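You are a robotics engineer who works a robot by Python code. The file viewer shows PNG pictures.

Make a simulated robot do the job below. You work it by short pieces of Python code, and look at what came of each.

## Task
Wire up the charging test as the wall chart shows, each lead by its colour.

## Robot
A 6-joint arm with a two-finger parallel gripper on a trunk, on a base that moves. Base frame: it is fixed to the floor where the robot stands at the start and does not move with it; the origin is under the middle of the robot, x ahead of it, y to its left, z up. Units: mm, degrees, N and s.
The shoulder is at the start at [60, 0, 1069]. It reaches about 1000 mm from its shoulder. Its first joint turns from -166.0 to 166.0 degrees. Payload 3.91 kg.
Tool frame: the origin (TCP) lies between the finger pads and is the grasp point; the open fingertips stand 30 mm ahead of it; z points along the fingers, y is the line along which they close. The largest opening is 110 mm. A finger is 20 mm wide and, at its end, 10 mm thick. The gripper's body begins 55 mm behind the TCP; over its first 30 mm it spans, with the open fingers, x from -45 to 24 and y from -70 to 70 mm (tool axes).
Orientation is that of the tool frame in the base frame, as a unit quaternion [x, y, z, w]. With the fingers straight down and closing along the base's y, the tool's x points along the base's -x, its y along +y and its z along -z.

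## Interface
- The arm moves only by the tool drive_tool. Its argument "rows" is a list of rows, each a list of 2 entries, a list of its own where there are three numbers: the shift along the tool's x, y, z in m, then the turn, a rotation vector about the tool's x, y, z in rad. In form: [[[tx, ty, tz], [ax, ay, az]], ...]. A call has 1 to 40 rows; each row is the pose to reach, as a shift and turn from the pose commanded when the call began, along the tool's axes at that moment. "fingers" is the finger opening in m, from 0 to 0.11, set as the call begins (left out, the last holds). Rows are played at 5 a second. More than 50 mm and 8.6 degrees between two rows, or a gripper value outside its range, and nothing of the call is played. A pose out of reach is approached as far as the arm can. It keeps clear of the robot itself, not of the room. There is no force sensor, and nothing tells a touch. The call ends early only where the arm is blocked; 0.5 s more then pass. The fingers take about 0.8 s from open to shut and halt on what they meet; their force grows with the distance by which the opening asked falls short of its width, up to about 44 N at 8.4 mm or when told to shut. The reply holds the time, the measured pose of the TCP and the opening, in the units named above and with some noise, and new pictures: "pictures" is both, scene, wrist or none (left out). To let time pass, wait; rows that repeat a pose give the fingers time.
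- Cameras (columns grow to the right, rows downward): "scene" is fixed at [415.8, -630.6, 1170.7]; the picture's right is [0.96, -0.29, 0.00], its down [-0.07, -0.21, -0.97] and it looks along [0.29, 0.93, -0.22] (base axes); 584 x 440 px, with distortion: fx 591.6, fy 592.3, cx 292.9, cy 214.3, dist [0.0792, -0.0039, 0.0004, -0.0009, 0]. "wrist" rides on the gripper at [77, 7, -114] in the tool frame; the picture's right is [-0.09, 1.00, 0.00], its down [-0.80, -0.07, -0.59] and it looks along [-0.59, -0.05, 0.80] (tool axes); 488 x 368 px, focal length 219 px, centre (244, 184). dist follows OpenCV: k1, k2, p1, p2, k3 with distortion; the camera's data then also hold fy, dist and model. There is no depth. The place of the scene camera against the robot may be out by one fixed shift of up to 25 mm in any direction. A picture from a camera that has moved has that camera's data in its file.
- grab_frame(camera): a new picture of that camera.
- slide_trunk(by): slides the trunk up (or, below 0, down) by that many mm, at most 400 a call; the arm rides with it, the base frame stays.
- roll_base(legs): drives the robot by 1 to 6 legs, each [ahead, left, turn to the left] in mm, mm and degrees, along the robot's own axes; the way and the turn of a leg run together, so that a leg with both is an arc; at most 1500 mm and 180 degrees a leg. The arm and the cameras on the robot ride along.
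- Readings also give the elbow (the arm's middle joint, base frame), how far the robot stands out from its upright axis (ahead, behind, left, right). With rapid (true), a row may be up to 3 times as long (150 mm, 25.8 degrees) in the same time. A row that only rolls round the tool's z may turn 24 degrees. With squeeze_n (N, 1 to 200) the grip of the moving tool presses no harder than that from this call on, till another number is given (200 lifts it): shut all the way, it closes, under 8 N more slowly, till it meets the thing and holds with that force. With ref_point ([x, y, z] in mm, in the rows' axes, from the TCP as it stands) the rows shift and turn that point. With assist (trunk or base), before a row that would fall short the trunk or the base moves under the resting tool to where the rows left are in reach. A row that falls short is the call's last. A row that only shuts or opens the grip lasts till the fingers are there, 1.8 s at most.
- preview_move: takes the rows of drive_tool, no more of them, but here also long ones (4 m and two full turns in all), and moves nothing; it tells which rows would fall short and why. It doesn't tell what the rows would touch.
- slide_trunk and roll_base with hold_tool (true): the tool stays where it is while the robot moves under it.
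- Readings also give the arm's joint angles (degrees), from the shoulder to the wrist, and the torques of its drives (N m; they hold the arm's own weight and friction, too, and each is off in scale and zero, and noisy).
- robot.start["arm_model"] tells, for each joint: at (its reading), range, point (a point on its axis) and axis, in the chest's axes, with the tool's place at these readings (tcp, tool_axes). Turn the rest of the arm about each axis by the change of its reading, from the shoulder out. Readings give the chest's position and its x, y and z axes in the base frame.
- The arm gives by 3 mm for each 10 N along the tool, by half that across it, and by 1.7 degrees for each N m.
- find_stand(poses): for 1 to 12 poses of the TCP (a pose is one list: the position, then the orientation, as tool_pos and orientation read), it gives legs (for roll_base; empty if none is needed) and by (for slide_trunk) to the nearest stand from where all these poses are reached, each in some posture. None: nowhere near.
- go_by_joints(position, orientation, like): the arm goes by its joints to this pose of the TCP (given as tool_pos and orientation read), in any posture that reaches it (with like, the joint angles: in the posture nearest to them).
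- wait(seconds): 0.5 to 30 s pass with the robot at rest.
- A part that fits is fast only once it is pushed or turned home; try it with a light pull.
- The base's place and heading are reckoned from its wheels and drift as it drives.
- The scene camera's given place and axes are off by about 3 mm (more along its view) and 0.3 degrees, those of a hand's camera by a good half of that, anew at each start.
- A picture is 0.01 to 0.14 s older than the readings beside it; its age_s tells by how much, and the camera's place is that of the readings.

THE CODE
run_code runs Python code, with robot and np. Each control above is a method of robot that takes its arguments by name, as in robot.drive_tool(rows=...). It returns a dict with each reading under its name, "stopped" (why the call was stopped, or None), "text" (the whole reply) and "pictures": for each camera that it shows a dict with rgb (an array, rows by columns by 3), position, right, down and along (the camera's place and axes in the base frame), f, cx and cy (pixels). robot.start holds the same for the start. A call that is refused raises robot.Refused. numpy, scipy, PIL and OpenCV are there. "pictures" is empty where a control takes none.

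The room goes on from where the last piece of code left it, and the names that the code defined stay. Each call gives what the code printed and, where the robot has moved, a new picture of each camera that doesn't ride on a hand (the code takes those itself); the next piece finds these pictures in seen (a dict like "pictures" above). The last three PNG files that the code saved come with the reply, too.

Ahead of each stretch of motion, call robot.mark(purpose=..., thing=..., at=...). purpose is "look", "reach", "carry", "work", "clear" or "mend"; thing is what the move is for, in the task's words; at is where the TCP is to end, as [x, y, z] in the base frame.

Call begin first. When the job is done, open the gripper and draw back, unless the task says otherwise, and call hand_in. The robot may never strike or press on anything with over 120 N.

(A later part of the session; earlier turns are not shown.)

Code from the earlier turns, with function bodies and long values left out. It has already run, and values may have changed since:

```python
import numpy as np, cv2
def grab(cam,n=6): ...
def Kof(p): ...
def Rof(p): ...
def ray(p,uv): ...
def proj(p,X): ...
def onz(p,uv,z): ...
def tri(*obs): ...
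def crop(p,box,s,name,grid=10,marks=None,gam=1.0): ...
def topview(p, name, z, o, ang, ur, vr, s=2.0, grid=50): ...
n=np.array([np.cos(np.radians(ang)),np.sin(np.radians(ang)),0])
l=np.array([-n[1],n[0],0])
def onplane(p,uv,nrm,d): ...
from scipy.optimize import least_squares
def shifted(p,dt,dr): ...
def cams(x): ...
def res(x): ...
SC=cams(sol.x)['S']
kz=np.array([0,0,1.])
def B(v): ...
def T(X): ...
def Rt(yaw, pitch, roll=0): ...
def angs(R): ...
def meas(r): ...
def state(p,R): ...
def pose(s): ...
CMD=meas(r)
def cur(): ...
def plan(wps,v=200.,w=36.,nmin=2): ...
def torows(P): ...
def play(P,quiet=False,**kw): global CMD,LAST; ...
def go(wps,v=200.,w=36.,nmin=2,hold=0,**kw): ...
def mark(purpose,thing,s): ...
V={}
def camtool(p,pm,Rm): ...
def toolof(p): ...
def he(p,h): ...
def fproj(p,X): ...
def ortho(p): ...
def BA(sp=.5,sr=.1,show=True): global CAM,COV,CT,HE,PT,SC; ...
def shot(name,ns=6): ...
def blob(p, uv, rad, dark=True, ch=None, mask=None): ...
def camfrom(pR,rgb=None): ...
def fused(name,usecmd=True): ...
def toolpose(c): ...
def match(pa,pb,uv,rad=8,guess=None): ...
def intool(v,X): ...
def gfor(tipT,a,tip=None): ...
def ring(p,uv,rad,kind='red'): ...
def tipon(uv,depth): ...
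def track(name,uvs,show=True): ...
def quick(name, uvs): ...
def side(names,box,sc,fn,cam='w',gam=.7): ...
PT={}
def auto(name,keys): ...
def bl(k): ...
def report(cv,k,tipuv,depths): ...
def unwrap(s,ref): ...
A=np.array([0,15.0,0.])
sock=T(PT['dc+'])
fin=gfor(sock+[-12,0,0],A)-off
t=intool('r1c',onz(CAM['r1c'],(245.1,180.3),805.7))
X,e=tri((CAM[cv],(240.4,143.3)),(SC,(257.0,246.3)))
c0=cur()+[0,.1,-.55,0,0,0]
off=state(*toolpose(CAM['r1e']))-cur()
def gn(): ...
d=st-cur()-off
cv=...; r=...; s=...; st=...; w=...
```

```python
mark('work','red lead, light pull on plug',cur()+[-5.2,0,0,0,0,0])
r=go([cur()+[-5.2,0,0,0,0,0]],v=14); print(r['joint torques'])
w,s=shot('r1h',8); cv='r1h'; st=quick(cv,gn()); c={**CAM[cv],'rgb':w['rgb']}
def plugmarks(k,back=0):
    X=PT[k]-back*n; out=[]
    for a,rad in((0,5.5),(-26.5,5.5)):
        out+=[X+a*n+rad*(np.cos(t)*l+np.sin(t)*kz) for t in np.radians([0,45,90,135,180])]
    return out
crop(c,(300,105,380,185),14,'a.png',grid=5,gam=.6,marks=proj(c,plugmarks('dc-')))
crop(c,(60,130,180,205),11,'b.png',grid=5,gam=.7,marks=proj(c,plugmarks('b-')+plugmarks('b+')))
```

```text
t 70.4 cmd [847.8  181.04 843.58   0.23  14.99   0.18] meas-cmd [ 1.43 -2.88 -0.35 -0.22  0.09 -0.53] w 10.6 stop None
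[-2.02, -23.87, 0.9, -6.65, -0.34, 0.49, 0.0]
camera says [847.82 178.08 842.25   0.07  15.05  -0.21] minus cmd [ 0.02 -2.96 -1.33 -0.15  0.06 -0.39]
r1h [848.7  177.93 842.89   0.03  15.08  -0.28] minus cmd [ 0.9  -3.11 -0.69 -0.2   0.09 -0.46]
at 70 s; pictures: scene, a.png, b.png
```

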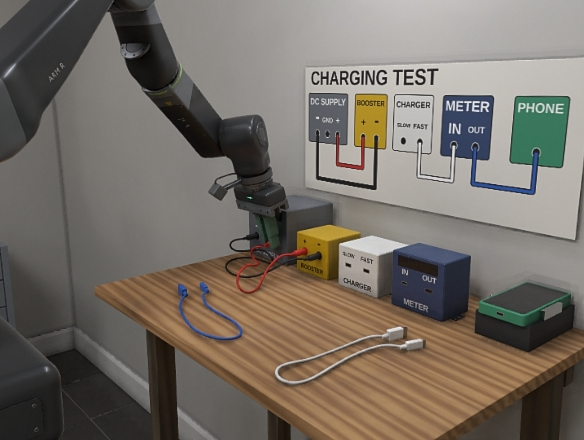

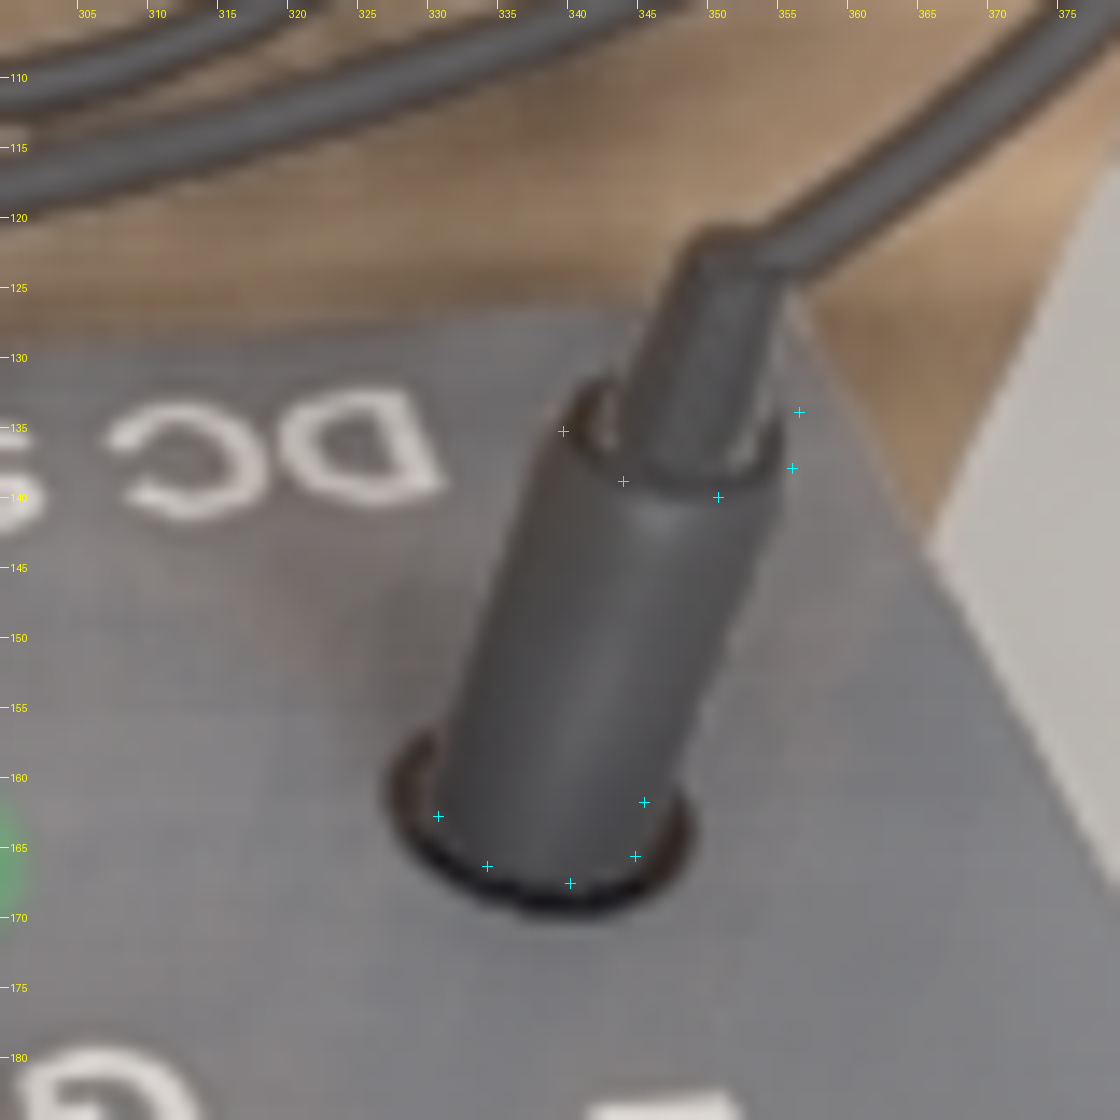

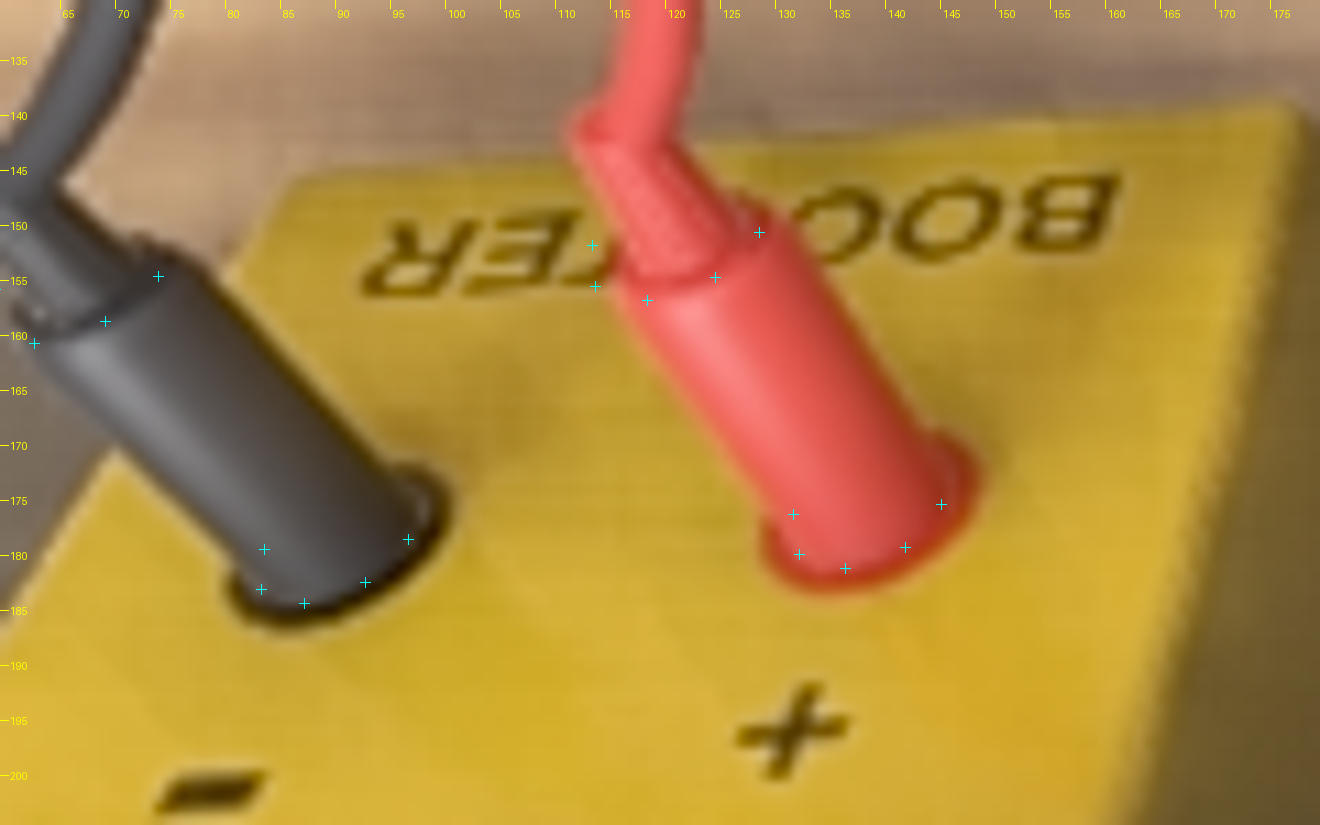

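```python
ZT=800.7
def boxpts(x):
    cn,cl,yaw,L,t,W=x; f=np.array([np.cos(np.radians(yaw)),np.sin(np.radians(yaw)),0]); g=np.array([-f[1],f[0],0])
    return {(a,b,c):B(np.array([cn,cl,ZT])+a*L/2*f+b*t/2*g+c*W*kz) for a in(1,-1) for b in(1,-1) for c in(0,1)}
c=CAM['r2a']
oA={(1,-1,1):(100.3,98.2),(1,1,1):(106.5,108.9),(-1,-1,1):(132,93.3),(-1,1,1):(137.8,104.3),(1,-1,0):(107.5,89.3),(-1,-1,0):(136.3,85.8)}
oC={(1,-1,1):(59.6,34),(1,1,1):(66.5,47.2),(-1,-1,1):(97,28.2),(-1,1,1):(104.2,41.5),(1,-1,0):(69,29.2),(-1,-1,0):(102.3,24.3)}
fits={}
for nm,o,x0 in(('A',oA,[760,-215,0,26,9,17]),('C',oC,[750,-255,0,26,8,13])):
    so=least_squares(lambda x:np.concatenate([proj(c,boxpts(x)[k])-u for k,u in o.items()]),x0); fits[nm]=so.x; print(nm,so.x,np.abs(so.fun).max())
sv={**SC,'rgb':V['r1h']['s']['rgb']}
crop(sv,(370,318,435,358),20,'a.png',grid=5,marks=proj(sv,[p for nm in 'AC' for p in boxpts(fits[nm]).values()]))
print(T(onz(c,(91.7,102.8),ZT+14.5)),T(onz(c,(54,41),ZT+10.5)))
for uvs in([(13,167),(31,179),(25.7,185),(7,173)],[(13.3,168.7),(28.6,179.3),(25,183.4),(9.2,172.8)],[(67,203),(76.8,209.5),(74,213.3),(64,206.8)],[(67.3,204.6),(75,209.7),(73.8,211.8),(66,206.7)]):
    X=np.array([T(onplane(c,u,n,862.3)) for u in uvs]); print(X[:,1:].ravel(),'size',(X[1,1]+X[2,1]-X[0,1]-X[3,1])/2,(X[2,2]+X[3,2]-X[0,2]-X[1,2])/2)
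```

```text
A [ 761.26 -217.37  -10.66   24.69    8.67   13.14] 0.7759752505330653
C [ 755.46 -257.94  -11.41   24.25    7.     10.28] 1.1780922955299644
[ 780.35 -223.25  815.2 ] [ 773.03 -262.04  811.2 ]
[-207.    840.58 -192.32  840.93 -192.41  847.83 -207.06  847.42] size 14.666142800904609 6.875124251835814
[-206.08  841.66 -193.48  842.3  -193.52  846.98 -206.14  846.35] size 12.612097458576457 4.687408964314955
[-157.16  841.75 -145.95  841.98 -146.42  846.83 -157.59  846.54] size 11.193214304864156 4.8204094297859115
[-156.14  842.95 -147.37  843.16 -147.33  845.64 -156.11  845.42] size 8.77172422996766 2.474890782662669
at 70 s; pictures: a.png
```

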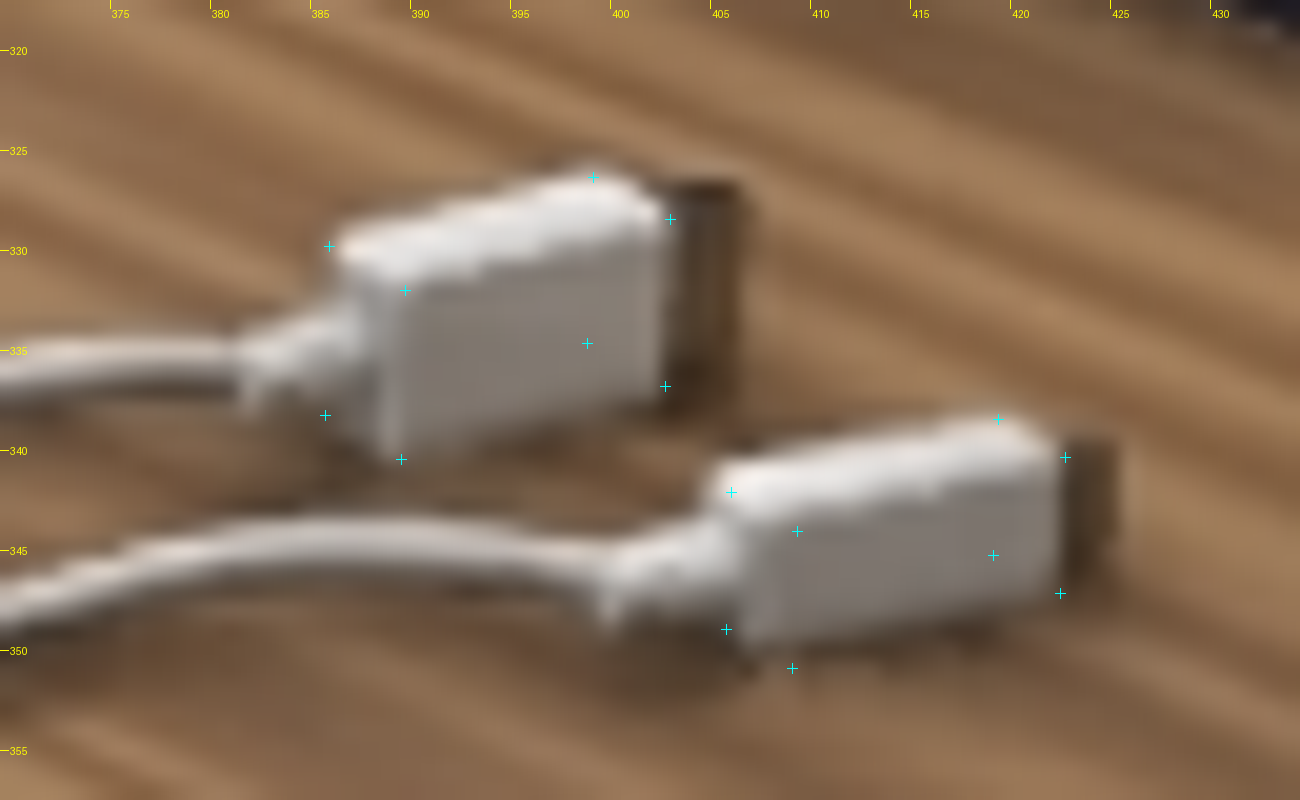

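```python
c=cur(); mark('clear','red lead, second plug',c+[-10,0,50,0,0,0])
play([CMD],fingers=26)
off=np.array([-1,-2,0.5,0,0,0]); fa=fits['A']
tgt=np.array([fa[0],fa[1]-6,850,fa[2],3,0])-off
mark('reach','white lead, USB-A plug',tgt)
r=go([c+[-5,0,30,0,0,0],[805,110,905,-2,11,0],[770,-150,890,-9,5,0],tgt],v=200)
w,s=shot('wa0'); crop(w,(150,50,310,210),8,'a.png',grid=5,gam=1.5)
crop(w,(0,0,488,260),3,'b.png',grid=20)
```

```text
t 71.3 cmd [847.8  181.04 843.58   0.23  14.99   0.18] meas-cmd [-2.28 -2.05 -1.2  -0.07 -0.31 -0.23] w 25.6 stop None
t 75.2 cmd [ 762.26 -221.37  849.5   -10.66    3.      0.  ] meas-cmd [-0.84 -2.15  2.85 -0.06  0.33 -0.15] w 25.6 stop None
camera says [ 763.37 -223.57  852.72  -10.74    3.4    -0.07] minus cmd [ 1.12 -2.2   3.22 -0.08  0.4  -0.07]
at 75 s; pictures: scene, a.png, b.png
```

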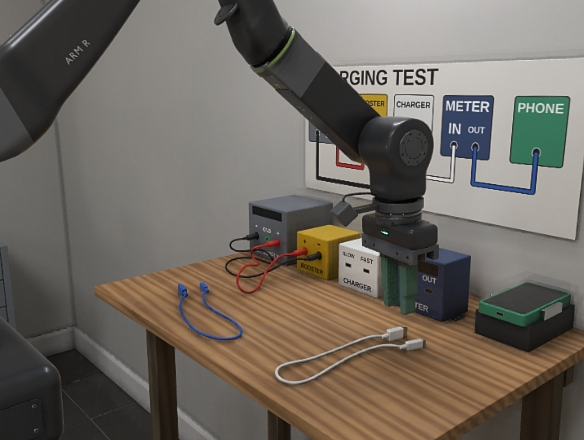

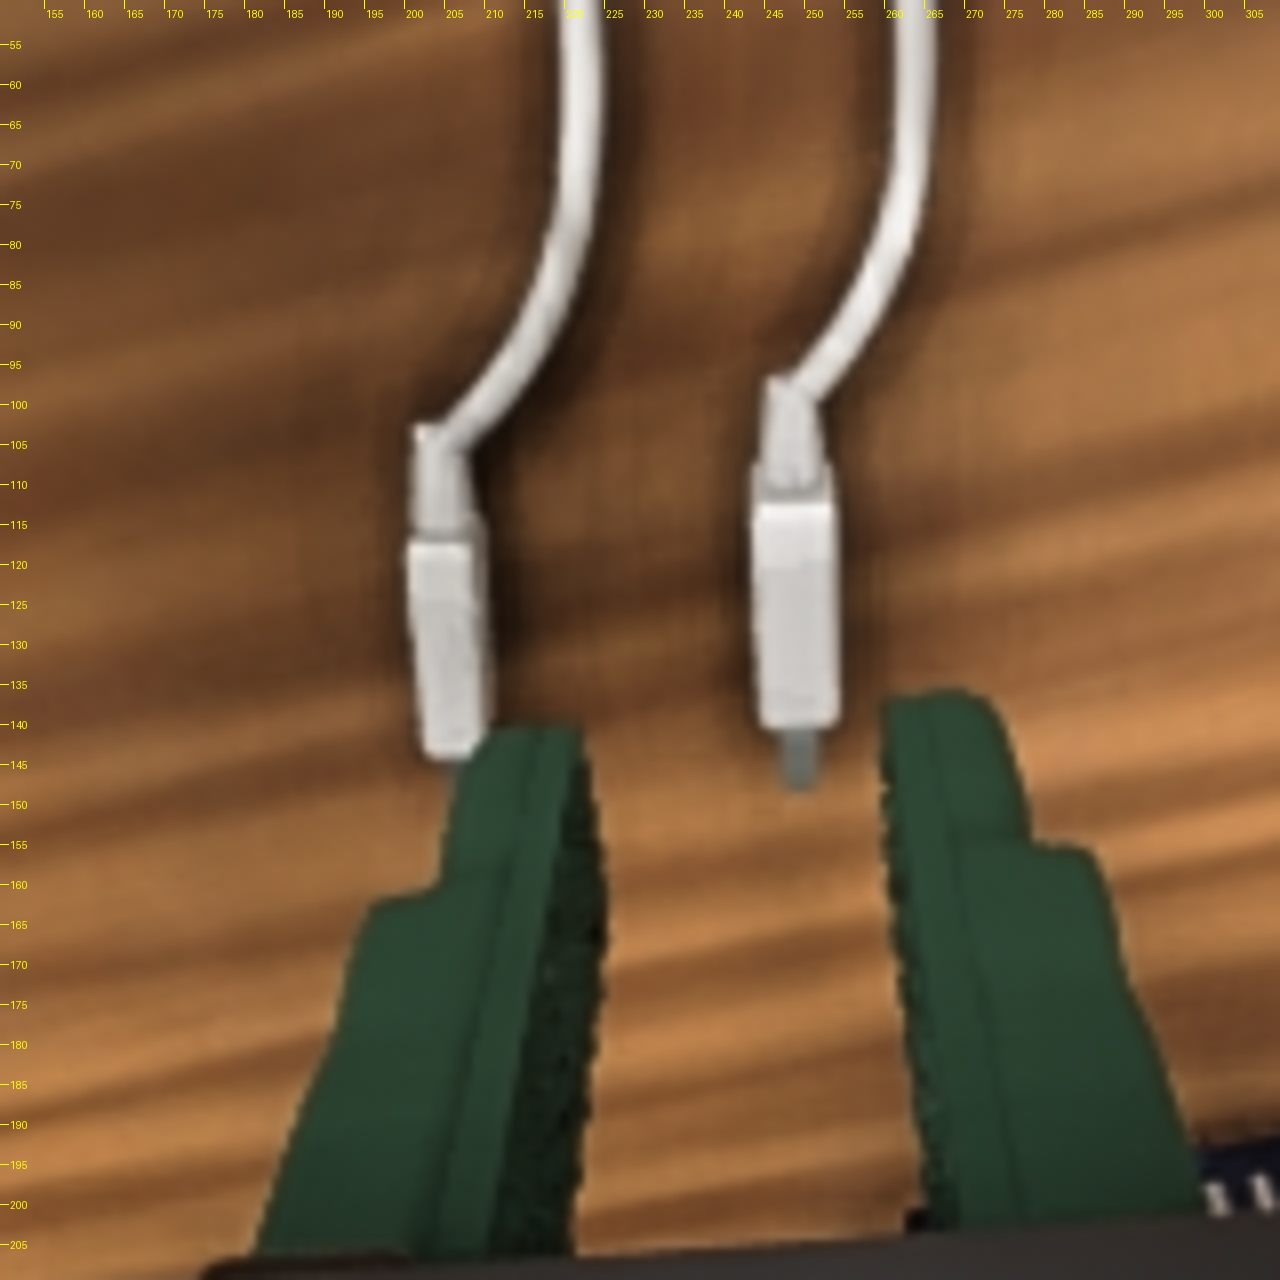

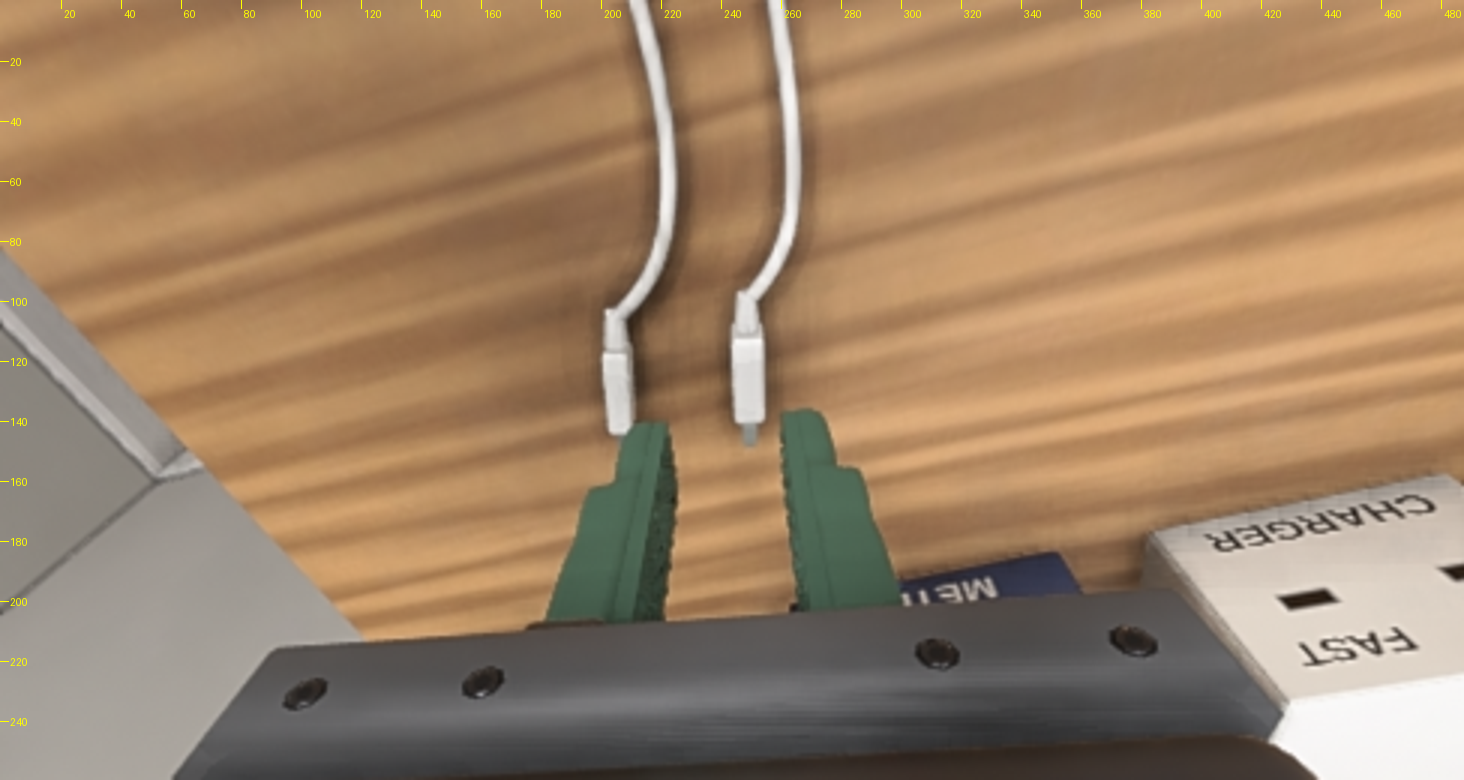

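```python
cv='wa0'; track(cv,{**auto(cv,['fast']),'meBL':(352,183.3),'chBR':(383.5,176.8)})
c=CAM[cv]
oA2={(1,-1,1):(244.3,140.5),(1,1,1):(254.6,140.2),(-1,-1,1):(243.2,112.0),(-1,1,1):(253.9,111.6)}
oC2={(1,-1,1):(202.2,144.7),(1,1,1):(210,144.2),(-1,-1,1):(200.1,117.0),(-1,1,1):(208.6,116.8)}
for nm,o,o2 in(('A',oA,oA2),('C',oC,oC2)):
    so=least_squares(lambda x:np.concatenate([proj(CAM['r2a'],boxpts(x)[k])-u for k,u in o.items() if k[2]==1]+[proj(c,boxpts(x)[k])-u for k,u in o2.items()]),fits[nm]); fits[nm]=so.x; print(nm,so.x,np.abs(so.fun).max())
print('A tip',T(onz(c,(249.3,148.3),ZT+13.5)))
print(state(*toolpose(c))-cur())
```

```text
scene [-9.89  6.07  1.34  0.18  0.27 -0.07] HE [ 0.86  1.12 -0.1   0.05  0.18  0.03] +- [0.29 0.34 0.43 0.1  0.09 0.07] gap 0.7631882661190946 rms 0.36526446645573935
wa0 [ 762.08 -223.79  852.2   -10.74    3.32   -0.16] minus cmd [-0.17 -2.42  2.7  -0.07  0.32 -0.16]
A [ 761.13 -217.33  -11.36   25.41    8.73   13.51] 0.7628224344772434
C [ 758.64 -257.55  -12.94   25.76    7.31    5.35] 1.4969161907824855
A tip [ 781.75 -222.59  814.2 ]
[-0.17 -2.42  2.7  -0.07  0.32 -0.16]
at 75 s; pictures: none, as the robot has not moved
```

```python
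off=state(*toolpose(c))-cur()
def rel(cn,cl,yaw):
    f=np.array([np.cos(np.radians(yaw)),np.sin(np.radians(yaw))]); g=np.array([-f[1],f[0]])
    return lambda a,b,z,p=3,ro=0: np.r_[np.array([cn,cl])+a*f+b*g,ZT+z,yaw,p,ro]-off
S_=rel(761.1,-217.3,-11)
mark('work','white lead, tip USB-A plug onto its flat face',S_(-1,-27,15,3,-4))
r=go([S_(-1,-6.5,24,3,-4),S_(-1,-6.7,16,3,-4)],v=70)
r=go([S_(-1,-9.5,16,3,-4),S_(-1,-16,17.3,3,-4),S_(-1,-22,16.8,3,-4),S_(-1,-27,15,3,-4)],v=22)
w,s=shot('wa1',4); crop(w,(190,100,310,210),9,'a.png',grid=5,gam=1.3)
crop(s,(365,295,440,360),16,'b.png',grid=5)
```

```text
t 76.3 cmd [ 759.01 -221.26  814.    -10.93    2.68   -3.84] meas-cmd [-0.38 -1.72  1.28  0.13 -0.11  0.09] w 25.6 stop None
t 78.0 cmd [ 755.14 -241.19  813.    -10.93    2.68   -3.84] meas-cmd [-0.93 -4.54  1.98  0.01 -0.11  0.09] w 25.6 stop None
camera says [ 755.29 -245.33  815.99  -10.84    2.55   -3.66] minus cmd [ 0.15 -4.14  2.98  0.08 -0.14  0.18]
at 78 s; pictures: scene, a.png, b.png
```

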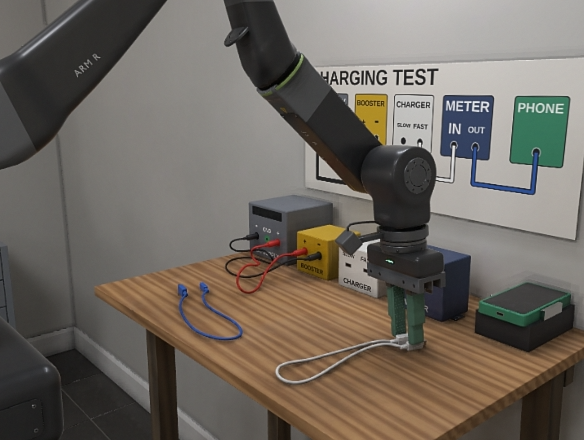

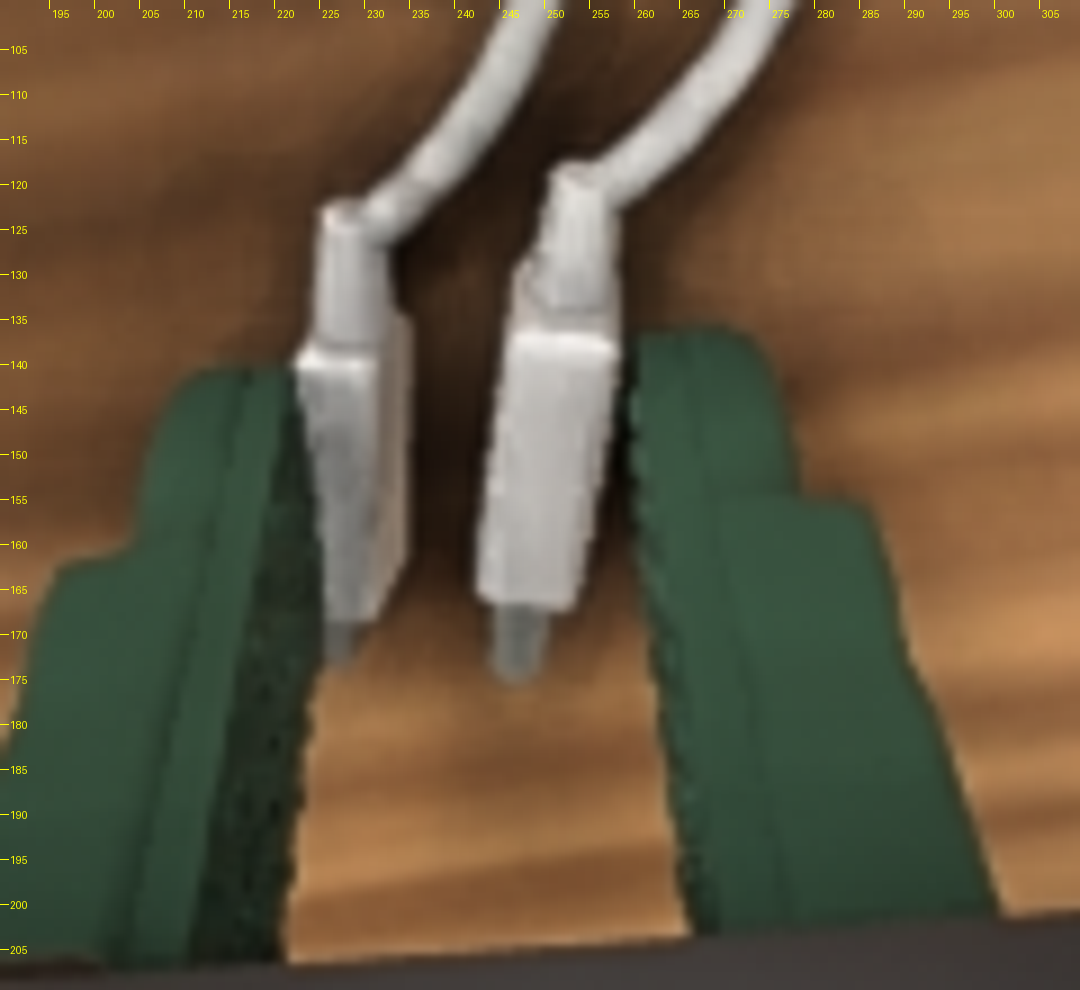

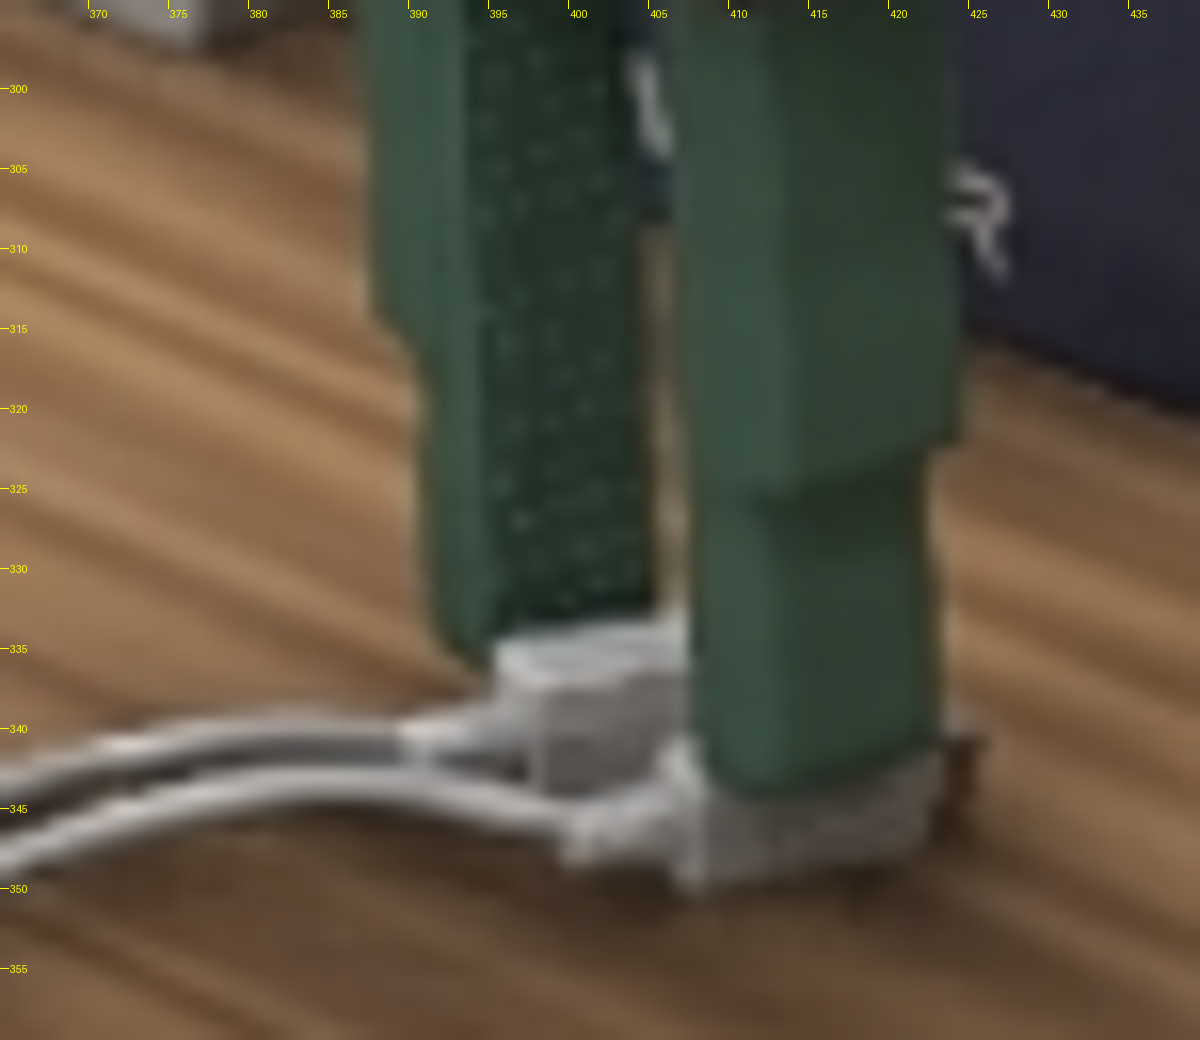

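```python
cv='wa1'; w=he(fused(cv,False),HE); CAM[cv]=w
try: quick(cv,auto(cv,['fast']))
except Exception as e: print('no fast',e)
c=CAM[cv]; print(state(*toolpose(c)))
for k,(u,z) in {'A fr':((242.5,166.3),15),'A fl':((253.4,167.5),15),'A rr':((246.2,136.3),15),'A rl':((258.3,136.8),15),'C fl top':((231,168.7),12),'C rl top':((231.3,139),12),'C rr top':((222.3,139),12),'C fl bot':((235,162),0),'C rl bot':((235.3,134.5),0)}.items(): print(k,T(onz(c,u,ZT+z)))
crop({**c,'rgb':w['rgb']},(250,100,488,260),5,'a.png',marks=proj(c,[PT[k] for k in('fast','meBL','chBR')]))
```

```text
wa1 [ 768.72 -300.99  702.75  -14.8    -2.85  -13.76] minus cmd [  13.58  -59.8  -110.25   -3.88   -5.53   -9.91]
[ 768.72 -300.99  702.75  -14.8    -2.85  -13.76]
A fr [ 725.43 -254.35  815.7 ]
A fl [ 725.95 -252.85  815.7 ]
A rr [ 721.28 -252.3   815.7 ]
A rl [ 721.74 -250.76  815.7 ]
C fl top [ 726.88 -257.76  812.7 ]
C rl top [ 722.08 -255.77  812.7 ]
C rr top [ 721.73 -257.16  812.7 ]
C fl bot [ 731.19 -262.35  800.7 ]
C rl bot [ 725.14 -259.92  800.7 ]
at 78 s; pictures: a.png
```

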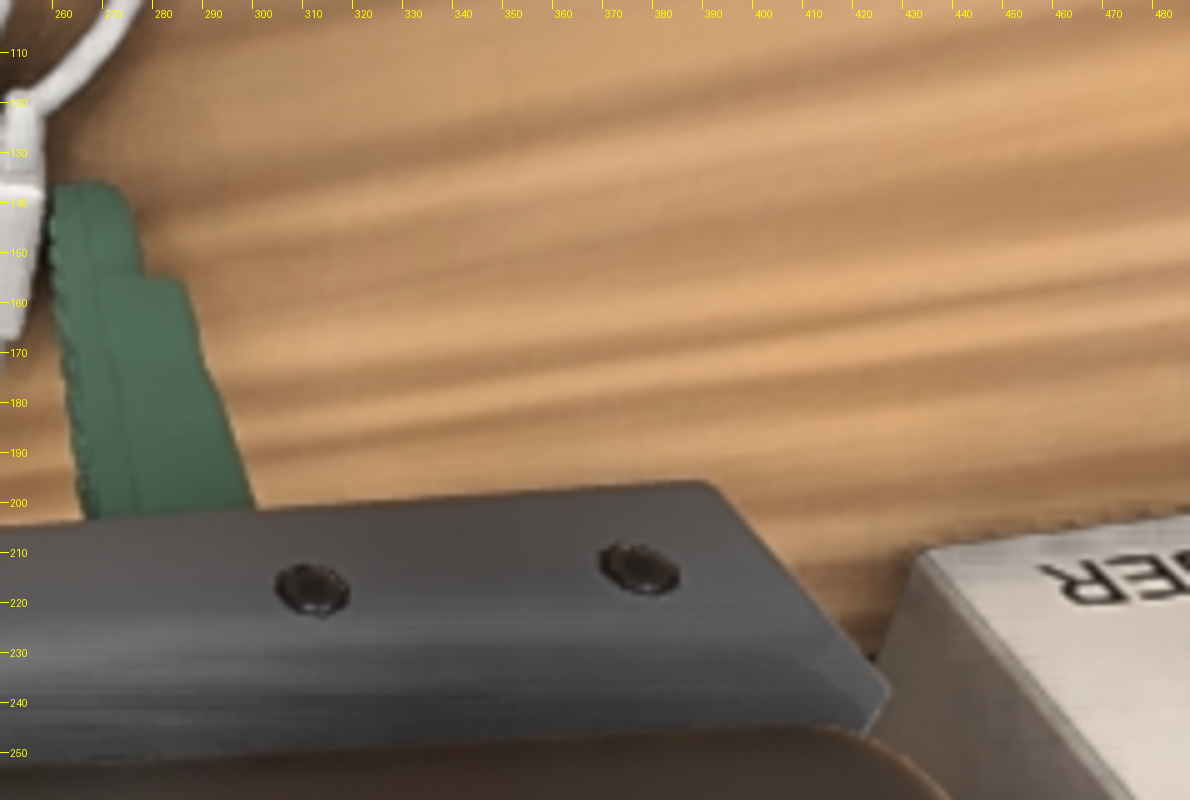

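```python
quick(cv,{'chBR':(433,209)}); c=CAM[cv]
for k,(u,z) in {'A fr':((242.5,166.3),15),'A fl':((253.4,167.5),15),'A rr':((246.2,136.3),15),'A rl':((258.3,136.8),15),'C fl top':((231,168.7),12),'C rl top':((231.3,139),12),'C rr top':((222.3,139),12),'C fl bot':((235,162),0),'C rl bot':((235.3,134.5),0)}.items(): print(k,T(onz(c,u,ZT+z)))
p,R=toolpose(c)
for y in(-23.4,-13.4,13.4): print(y,T(p+R@np.array([10,y,30])),T(p+R@np.array([-10,y,30])))
```

```text
wa1 [ 754.97 -244.94  815.97  -10.85    2.6    -3.64] minus cmd [-0.17 -3.75  2.97  0.07 -0.09  0.2 ]
A fr [ 766.65 -247.94  815.7 ]
A fl [ 769.67 -240.13  815.7 ]
A rr [ 743.11 -238.5   815.7 ]
A rl [ 745.51 -230.5   815.7 ]
C fl top [ 768.67 -258.2   812.7 ]
C rl top [ 743.98 -249.95  812.7 ]
C rr top [ 742.4  -256.24  812.7 ]
C fl bot [ 770.73 -256.64  800.7 ]
C rl bot [ 746.81 -248.94  800.7 ]
-23.4 [ 740.86 -266.23  814.01] [ 760.49 -269.94  814.92]
-13.4 [ 742.73 -256.43  813.38] [ 762.37 -260.14  814.28]
13.4 [ 747.77 -230.16  811.68] [ 767.4  -233.87  812.58]
at 78 s; pictures: none, as the robot has not moved
```

```python
off=np.array([-.3,-3.0,2.5,0.07,-.1,.15]); S_=rel(756.2,-239.3,-20.5)
mark('mend','white lead, USB-A plug: grip it to turn it flat',S_(-1,13.5,12,1,0))
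r=go([S_(-1,3,16.5,2,-2),S_(-1,13.5,15.8,1,0),S_(-1,13.5,12,1,0)],v=35)
r=play([CMD],fingers=0)
w,s=shot('wa2',4); crop(w,(190,100,310,210),9,'a.png',grid=5,gam=1.3)
crop(s,(365,295,440,360),16,'b.png',grid=5)
```

```text
t 79.2 cmd [ 760.29 -223.3   810.2   -20.57    1.1    -0.15] meas-cmd [-0.96 -2.5   5.31 -0.04  0.26 -0.46] w 25.2 stop None
t 80.6 cmd [ 760.29 -223.3   810.2   -20.57    1.1    -0.15] meas-cmd [-0.18 -0.92  2.   -0.27 -0.18  0.13] w 7.7 stop None
camera says [ 761.1  -224.64  813.62  -20.76    0.76    0.11] minus cmd [ 0.81 -1.34  3.42 -0.19 -0.34  0.26]
at 81 s; pictures: scene, a.png, b.png
```

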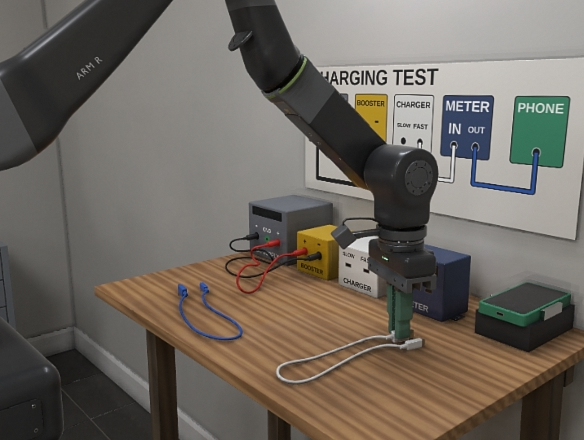

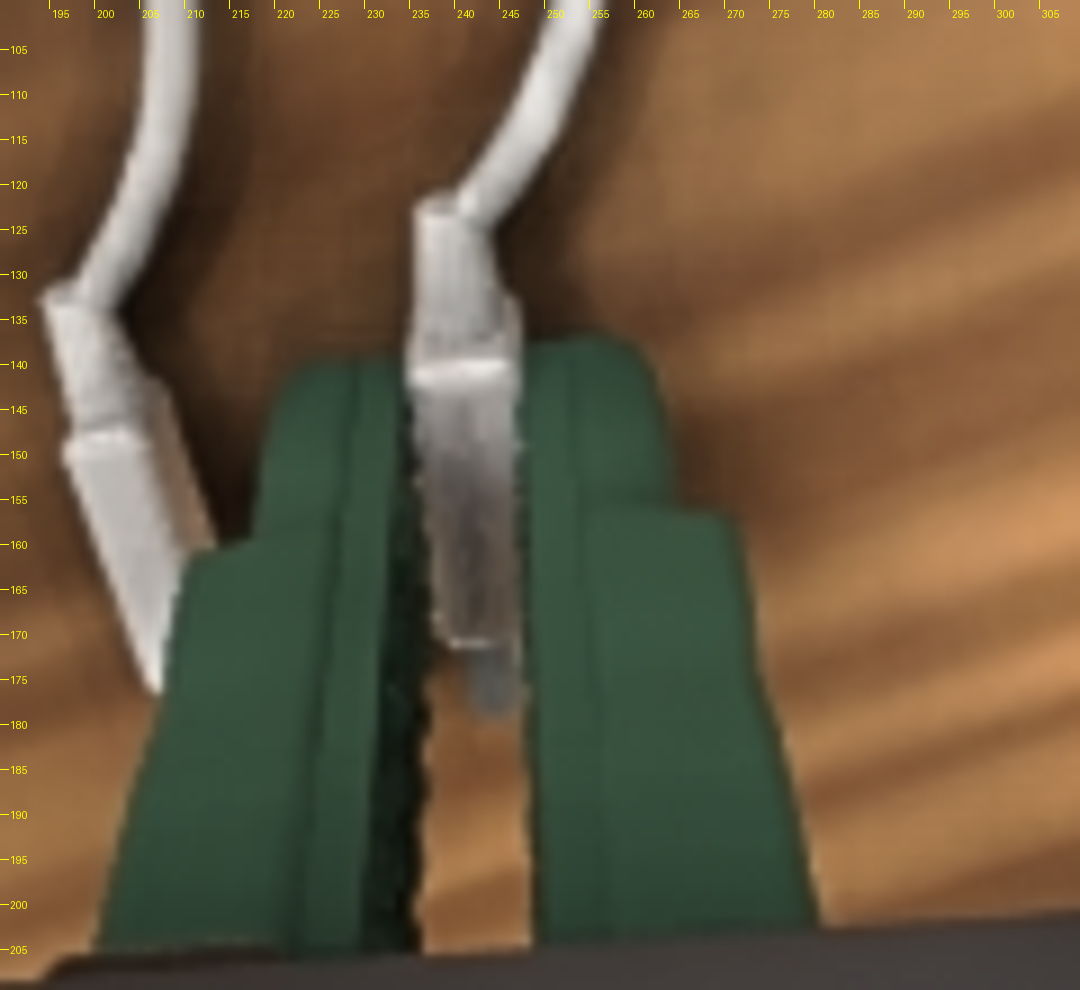

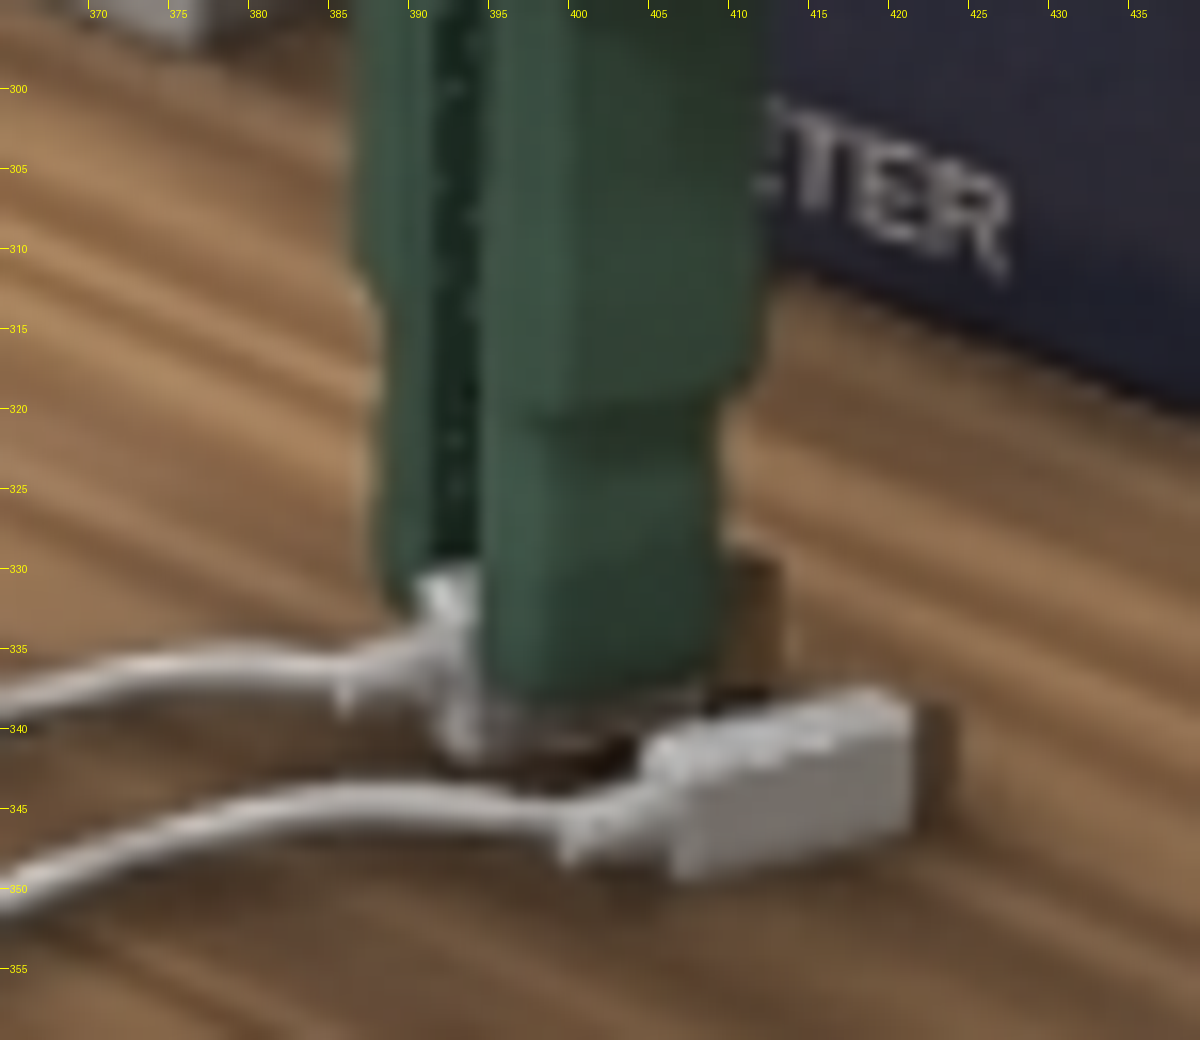

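```python
off=np.array([0,-2,2,0,0,0]); c=cur()
tgt=np.array([772,-105,ZT+15.5,-25,0.8,50])-off
wps=[c+[2,8,12,0,0,3],[770,-160,ZT+35,-23,1,28],tgt+[0,-4,7,0,0,-2],tgt]
P=plan(wps,v=120,w=30); print(len(P),robot.preview_move(rows=torows(P))['text'])
mark('carry','white lead, lay USB-A plug flat',tgt)
r=play(P); print(r['joint angles'])
w,s=shot('wa3',6); crop(w,(150,40,340,210),6,'a.png',grid=5,gam=1.3)
crop(s,(320,270,440,370),11,'b.png',grid=5)
```

```text
11 every row is in reach
t 83.2 cmd [ 772.  -103.   814.2  -25.     0.8   50. ] meas-cmd [ 0.43 -2.23 -1.1  -0.05 -0.17  0.16] w 7.7 stop None
[22.8, 65.2, 0.0, 70.2, 61.5, 60.5, -37.1]
camera says [ 771.58 -105.34  814.34  -25.11    0.67   50.14] minus cmd [-0.42 -2.34  0.14 -0.11 -0.13  0.14]
at 83 s; pictures: scene, a.png, b.png
```

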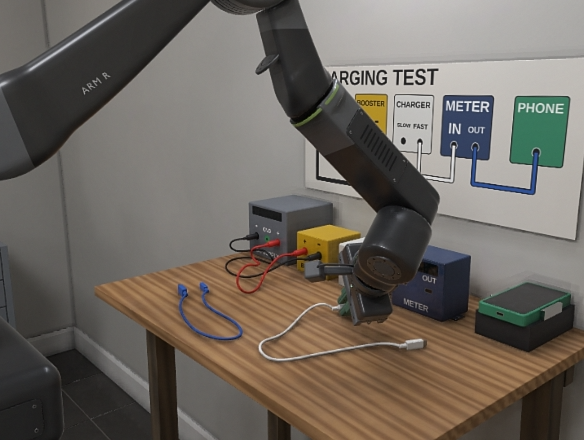

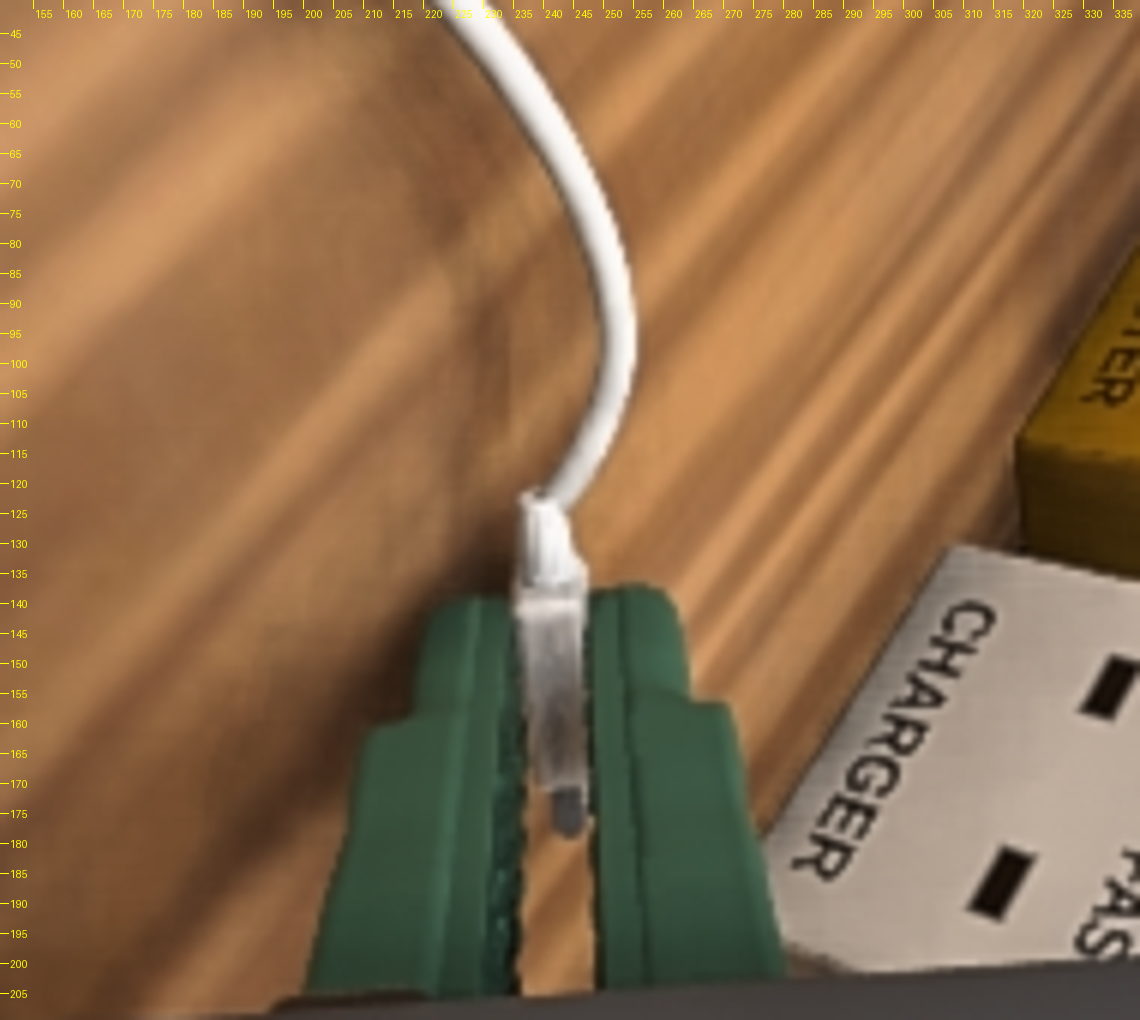

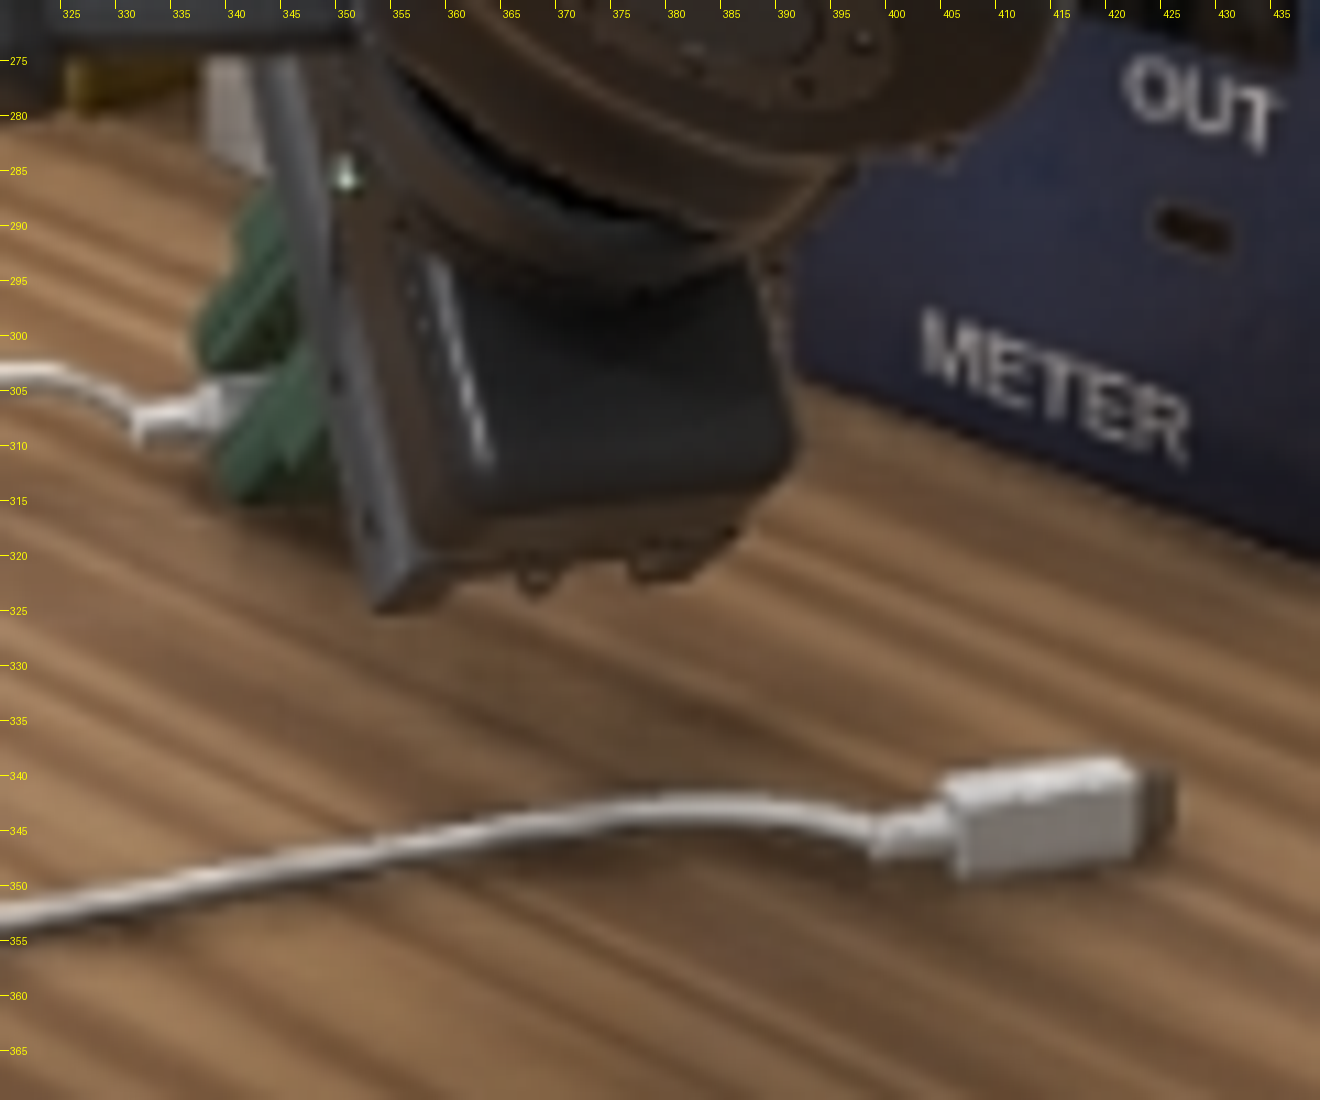

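```python
cv='wa3'; st=track(cv,auto(cv,['fast','slow'])); off=st-cur()
S_=rel(st[0],st[1],-25); z0=st[2]-ZT
mark('clear','white lead, let USB-A plug lie flat',S_(0,-16,z0,0.8,50))
play([CMD],fingers=11.5)
r=go([S_(0,-16,z0+.5,0.8,50)],v=25)
w,s=shot('wa4',6); crop(w,(170,70,340,210),7,'a.png',grid=5,gam=1.3)
crop(s,(310,280,380,330),16,'b.png',grid=5)
```

```text
scene [-9.9   6.09  1.27  0.19  0.26 -0.07] HE [ 0.83  1.1  -0.16  0.03  0.19  0.03] +- [0.29 0.33 0.42 0.1  0.08 0.07] gap 0.77621512504117 rms 0.363969562849376
wa3 [ 772.27 -105.66  813.81  -25.11    0.68   50.15] minus cmd [ 0.27 -2.66 -0.39 -0.11 -0.12  0.15]
t 84.5 cmd [ 772.  -103.   814.2  -25.     0.8   50. ] meas-cmd [-1.61 -2.58 -0.53  0.42  0.56  0.06] w 11.3 stop None
t 85.6 cmd [ 765.24 -117.5   814.7   -24.89    0.92   49.85] meas-cmd [-0.49 -2.36 -1.18  0.07  0.2   0.06] w 11.1 stop None
camera says [ 766.02 -119.1   814.72  -24.7     1.23   49.9 ] minus cmd [ 0.78 -1.59  0.02  0.19  0.31  0.05]
at 86 s; pictures: scene, a.png, b.png
```

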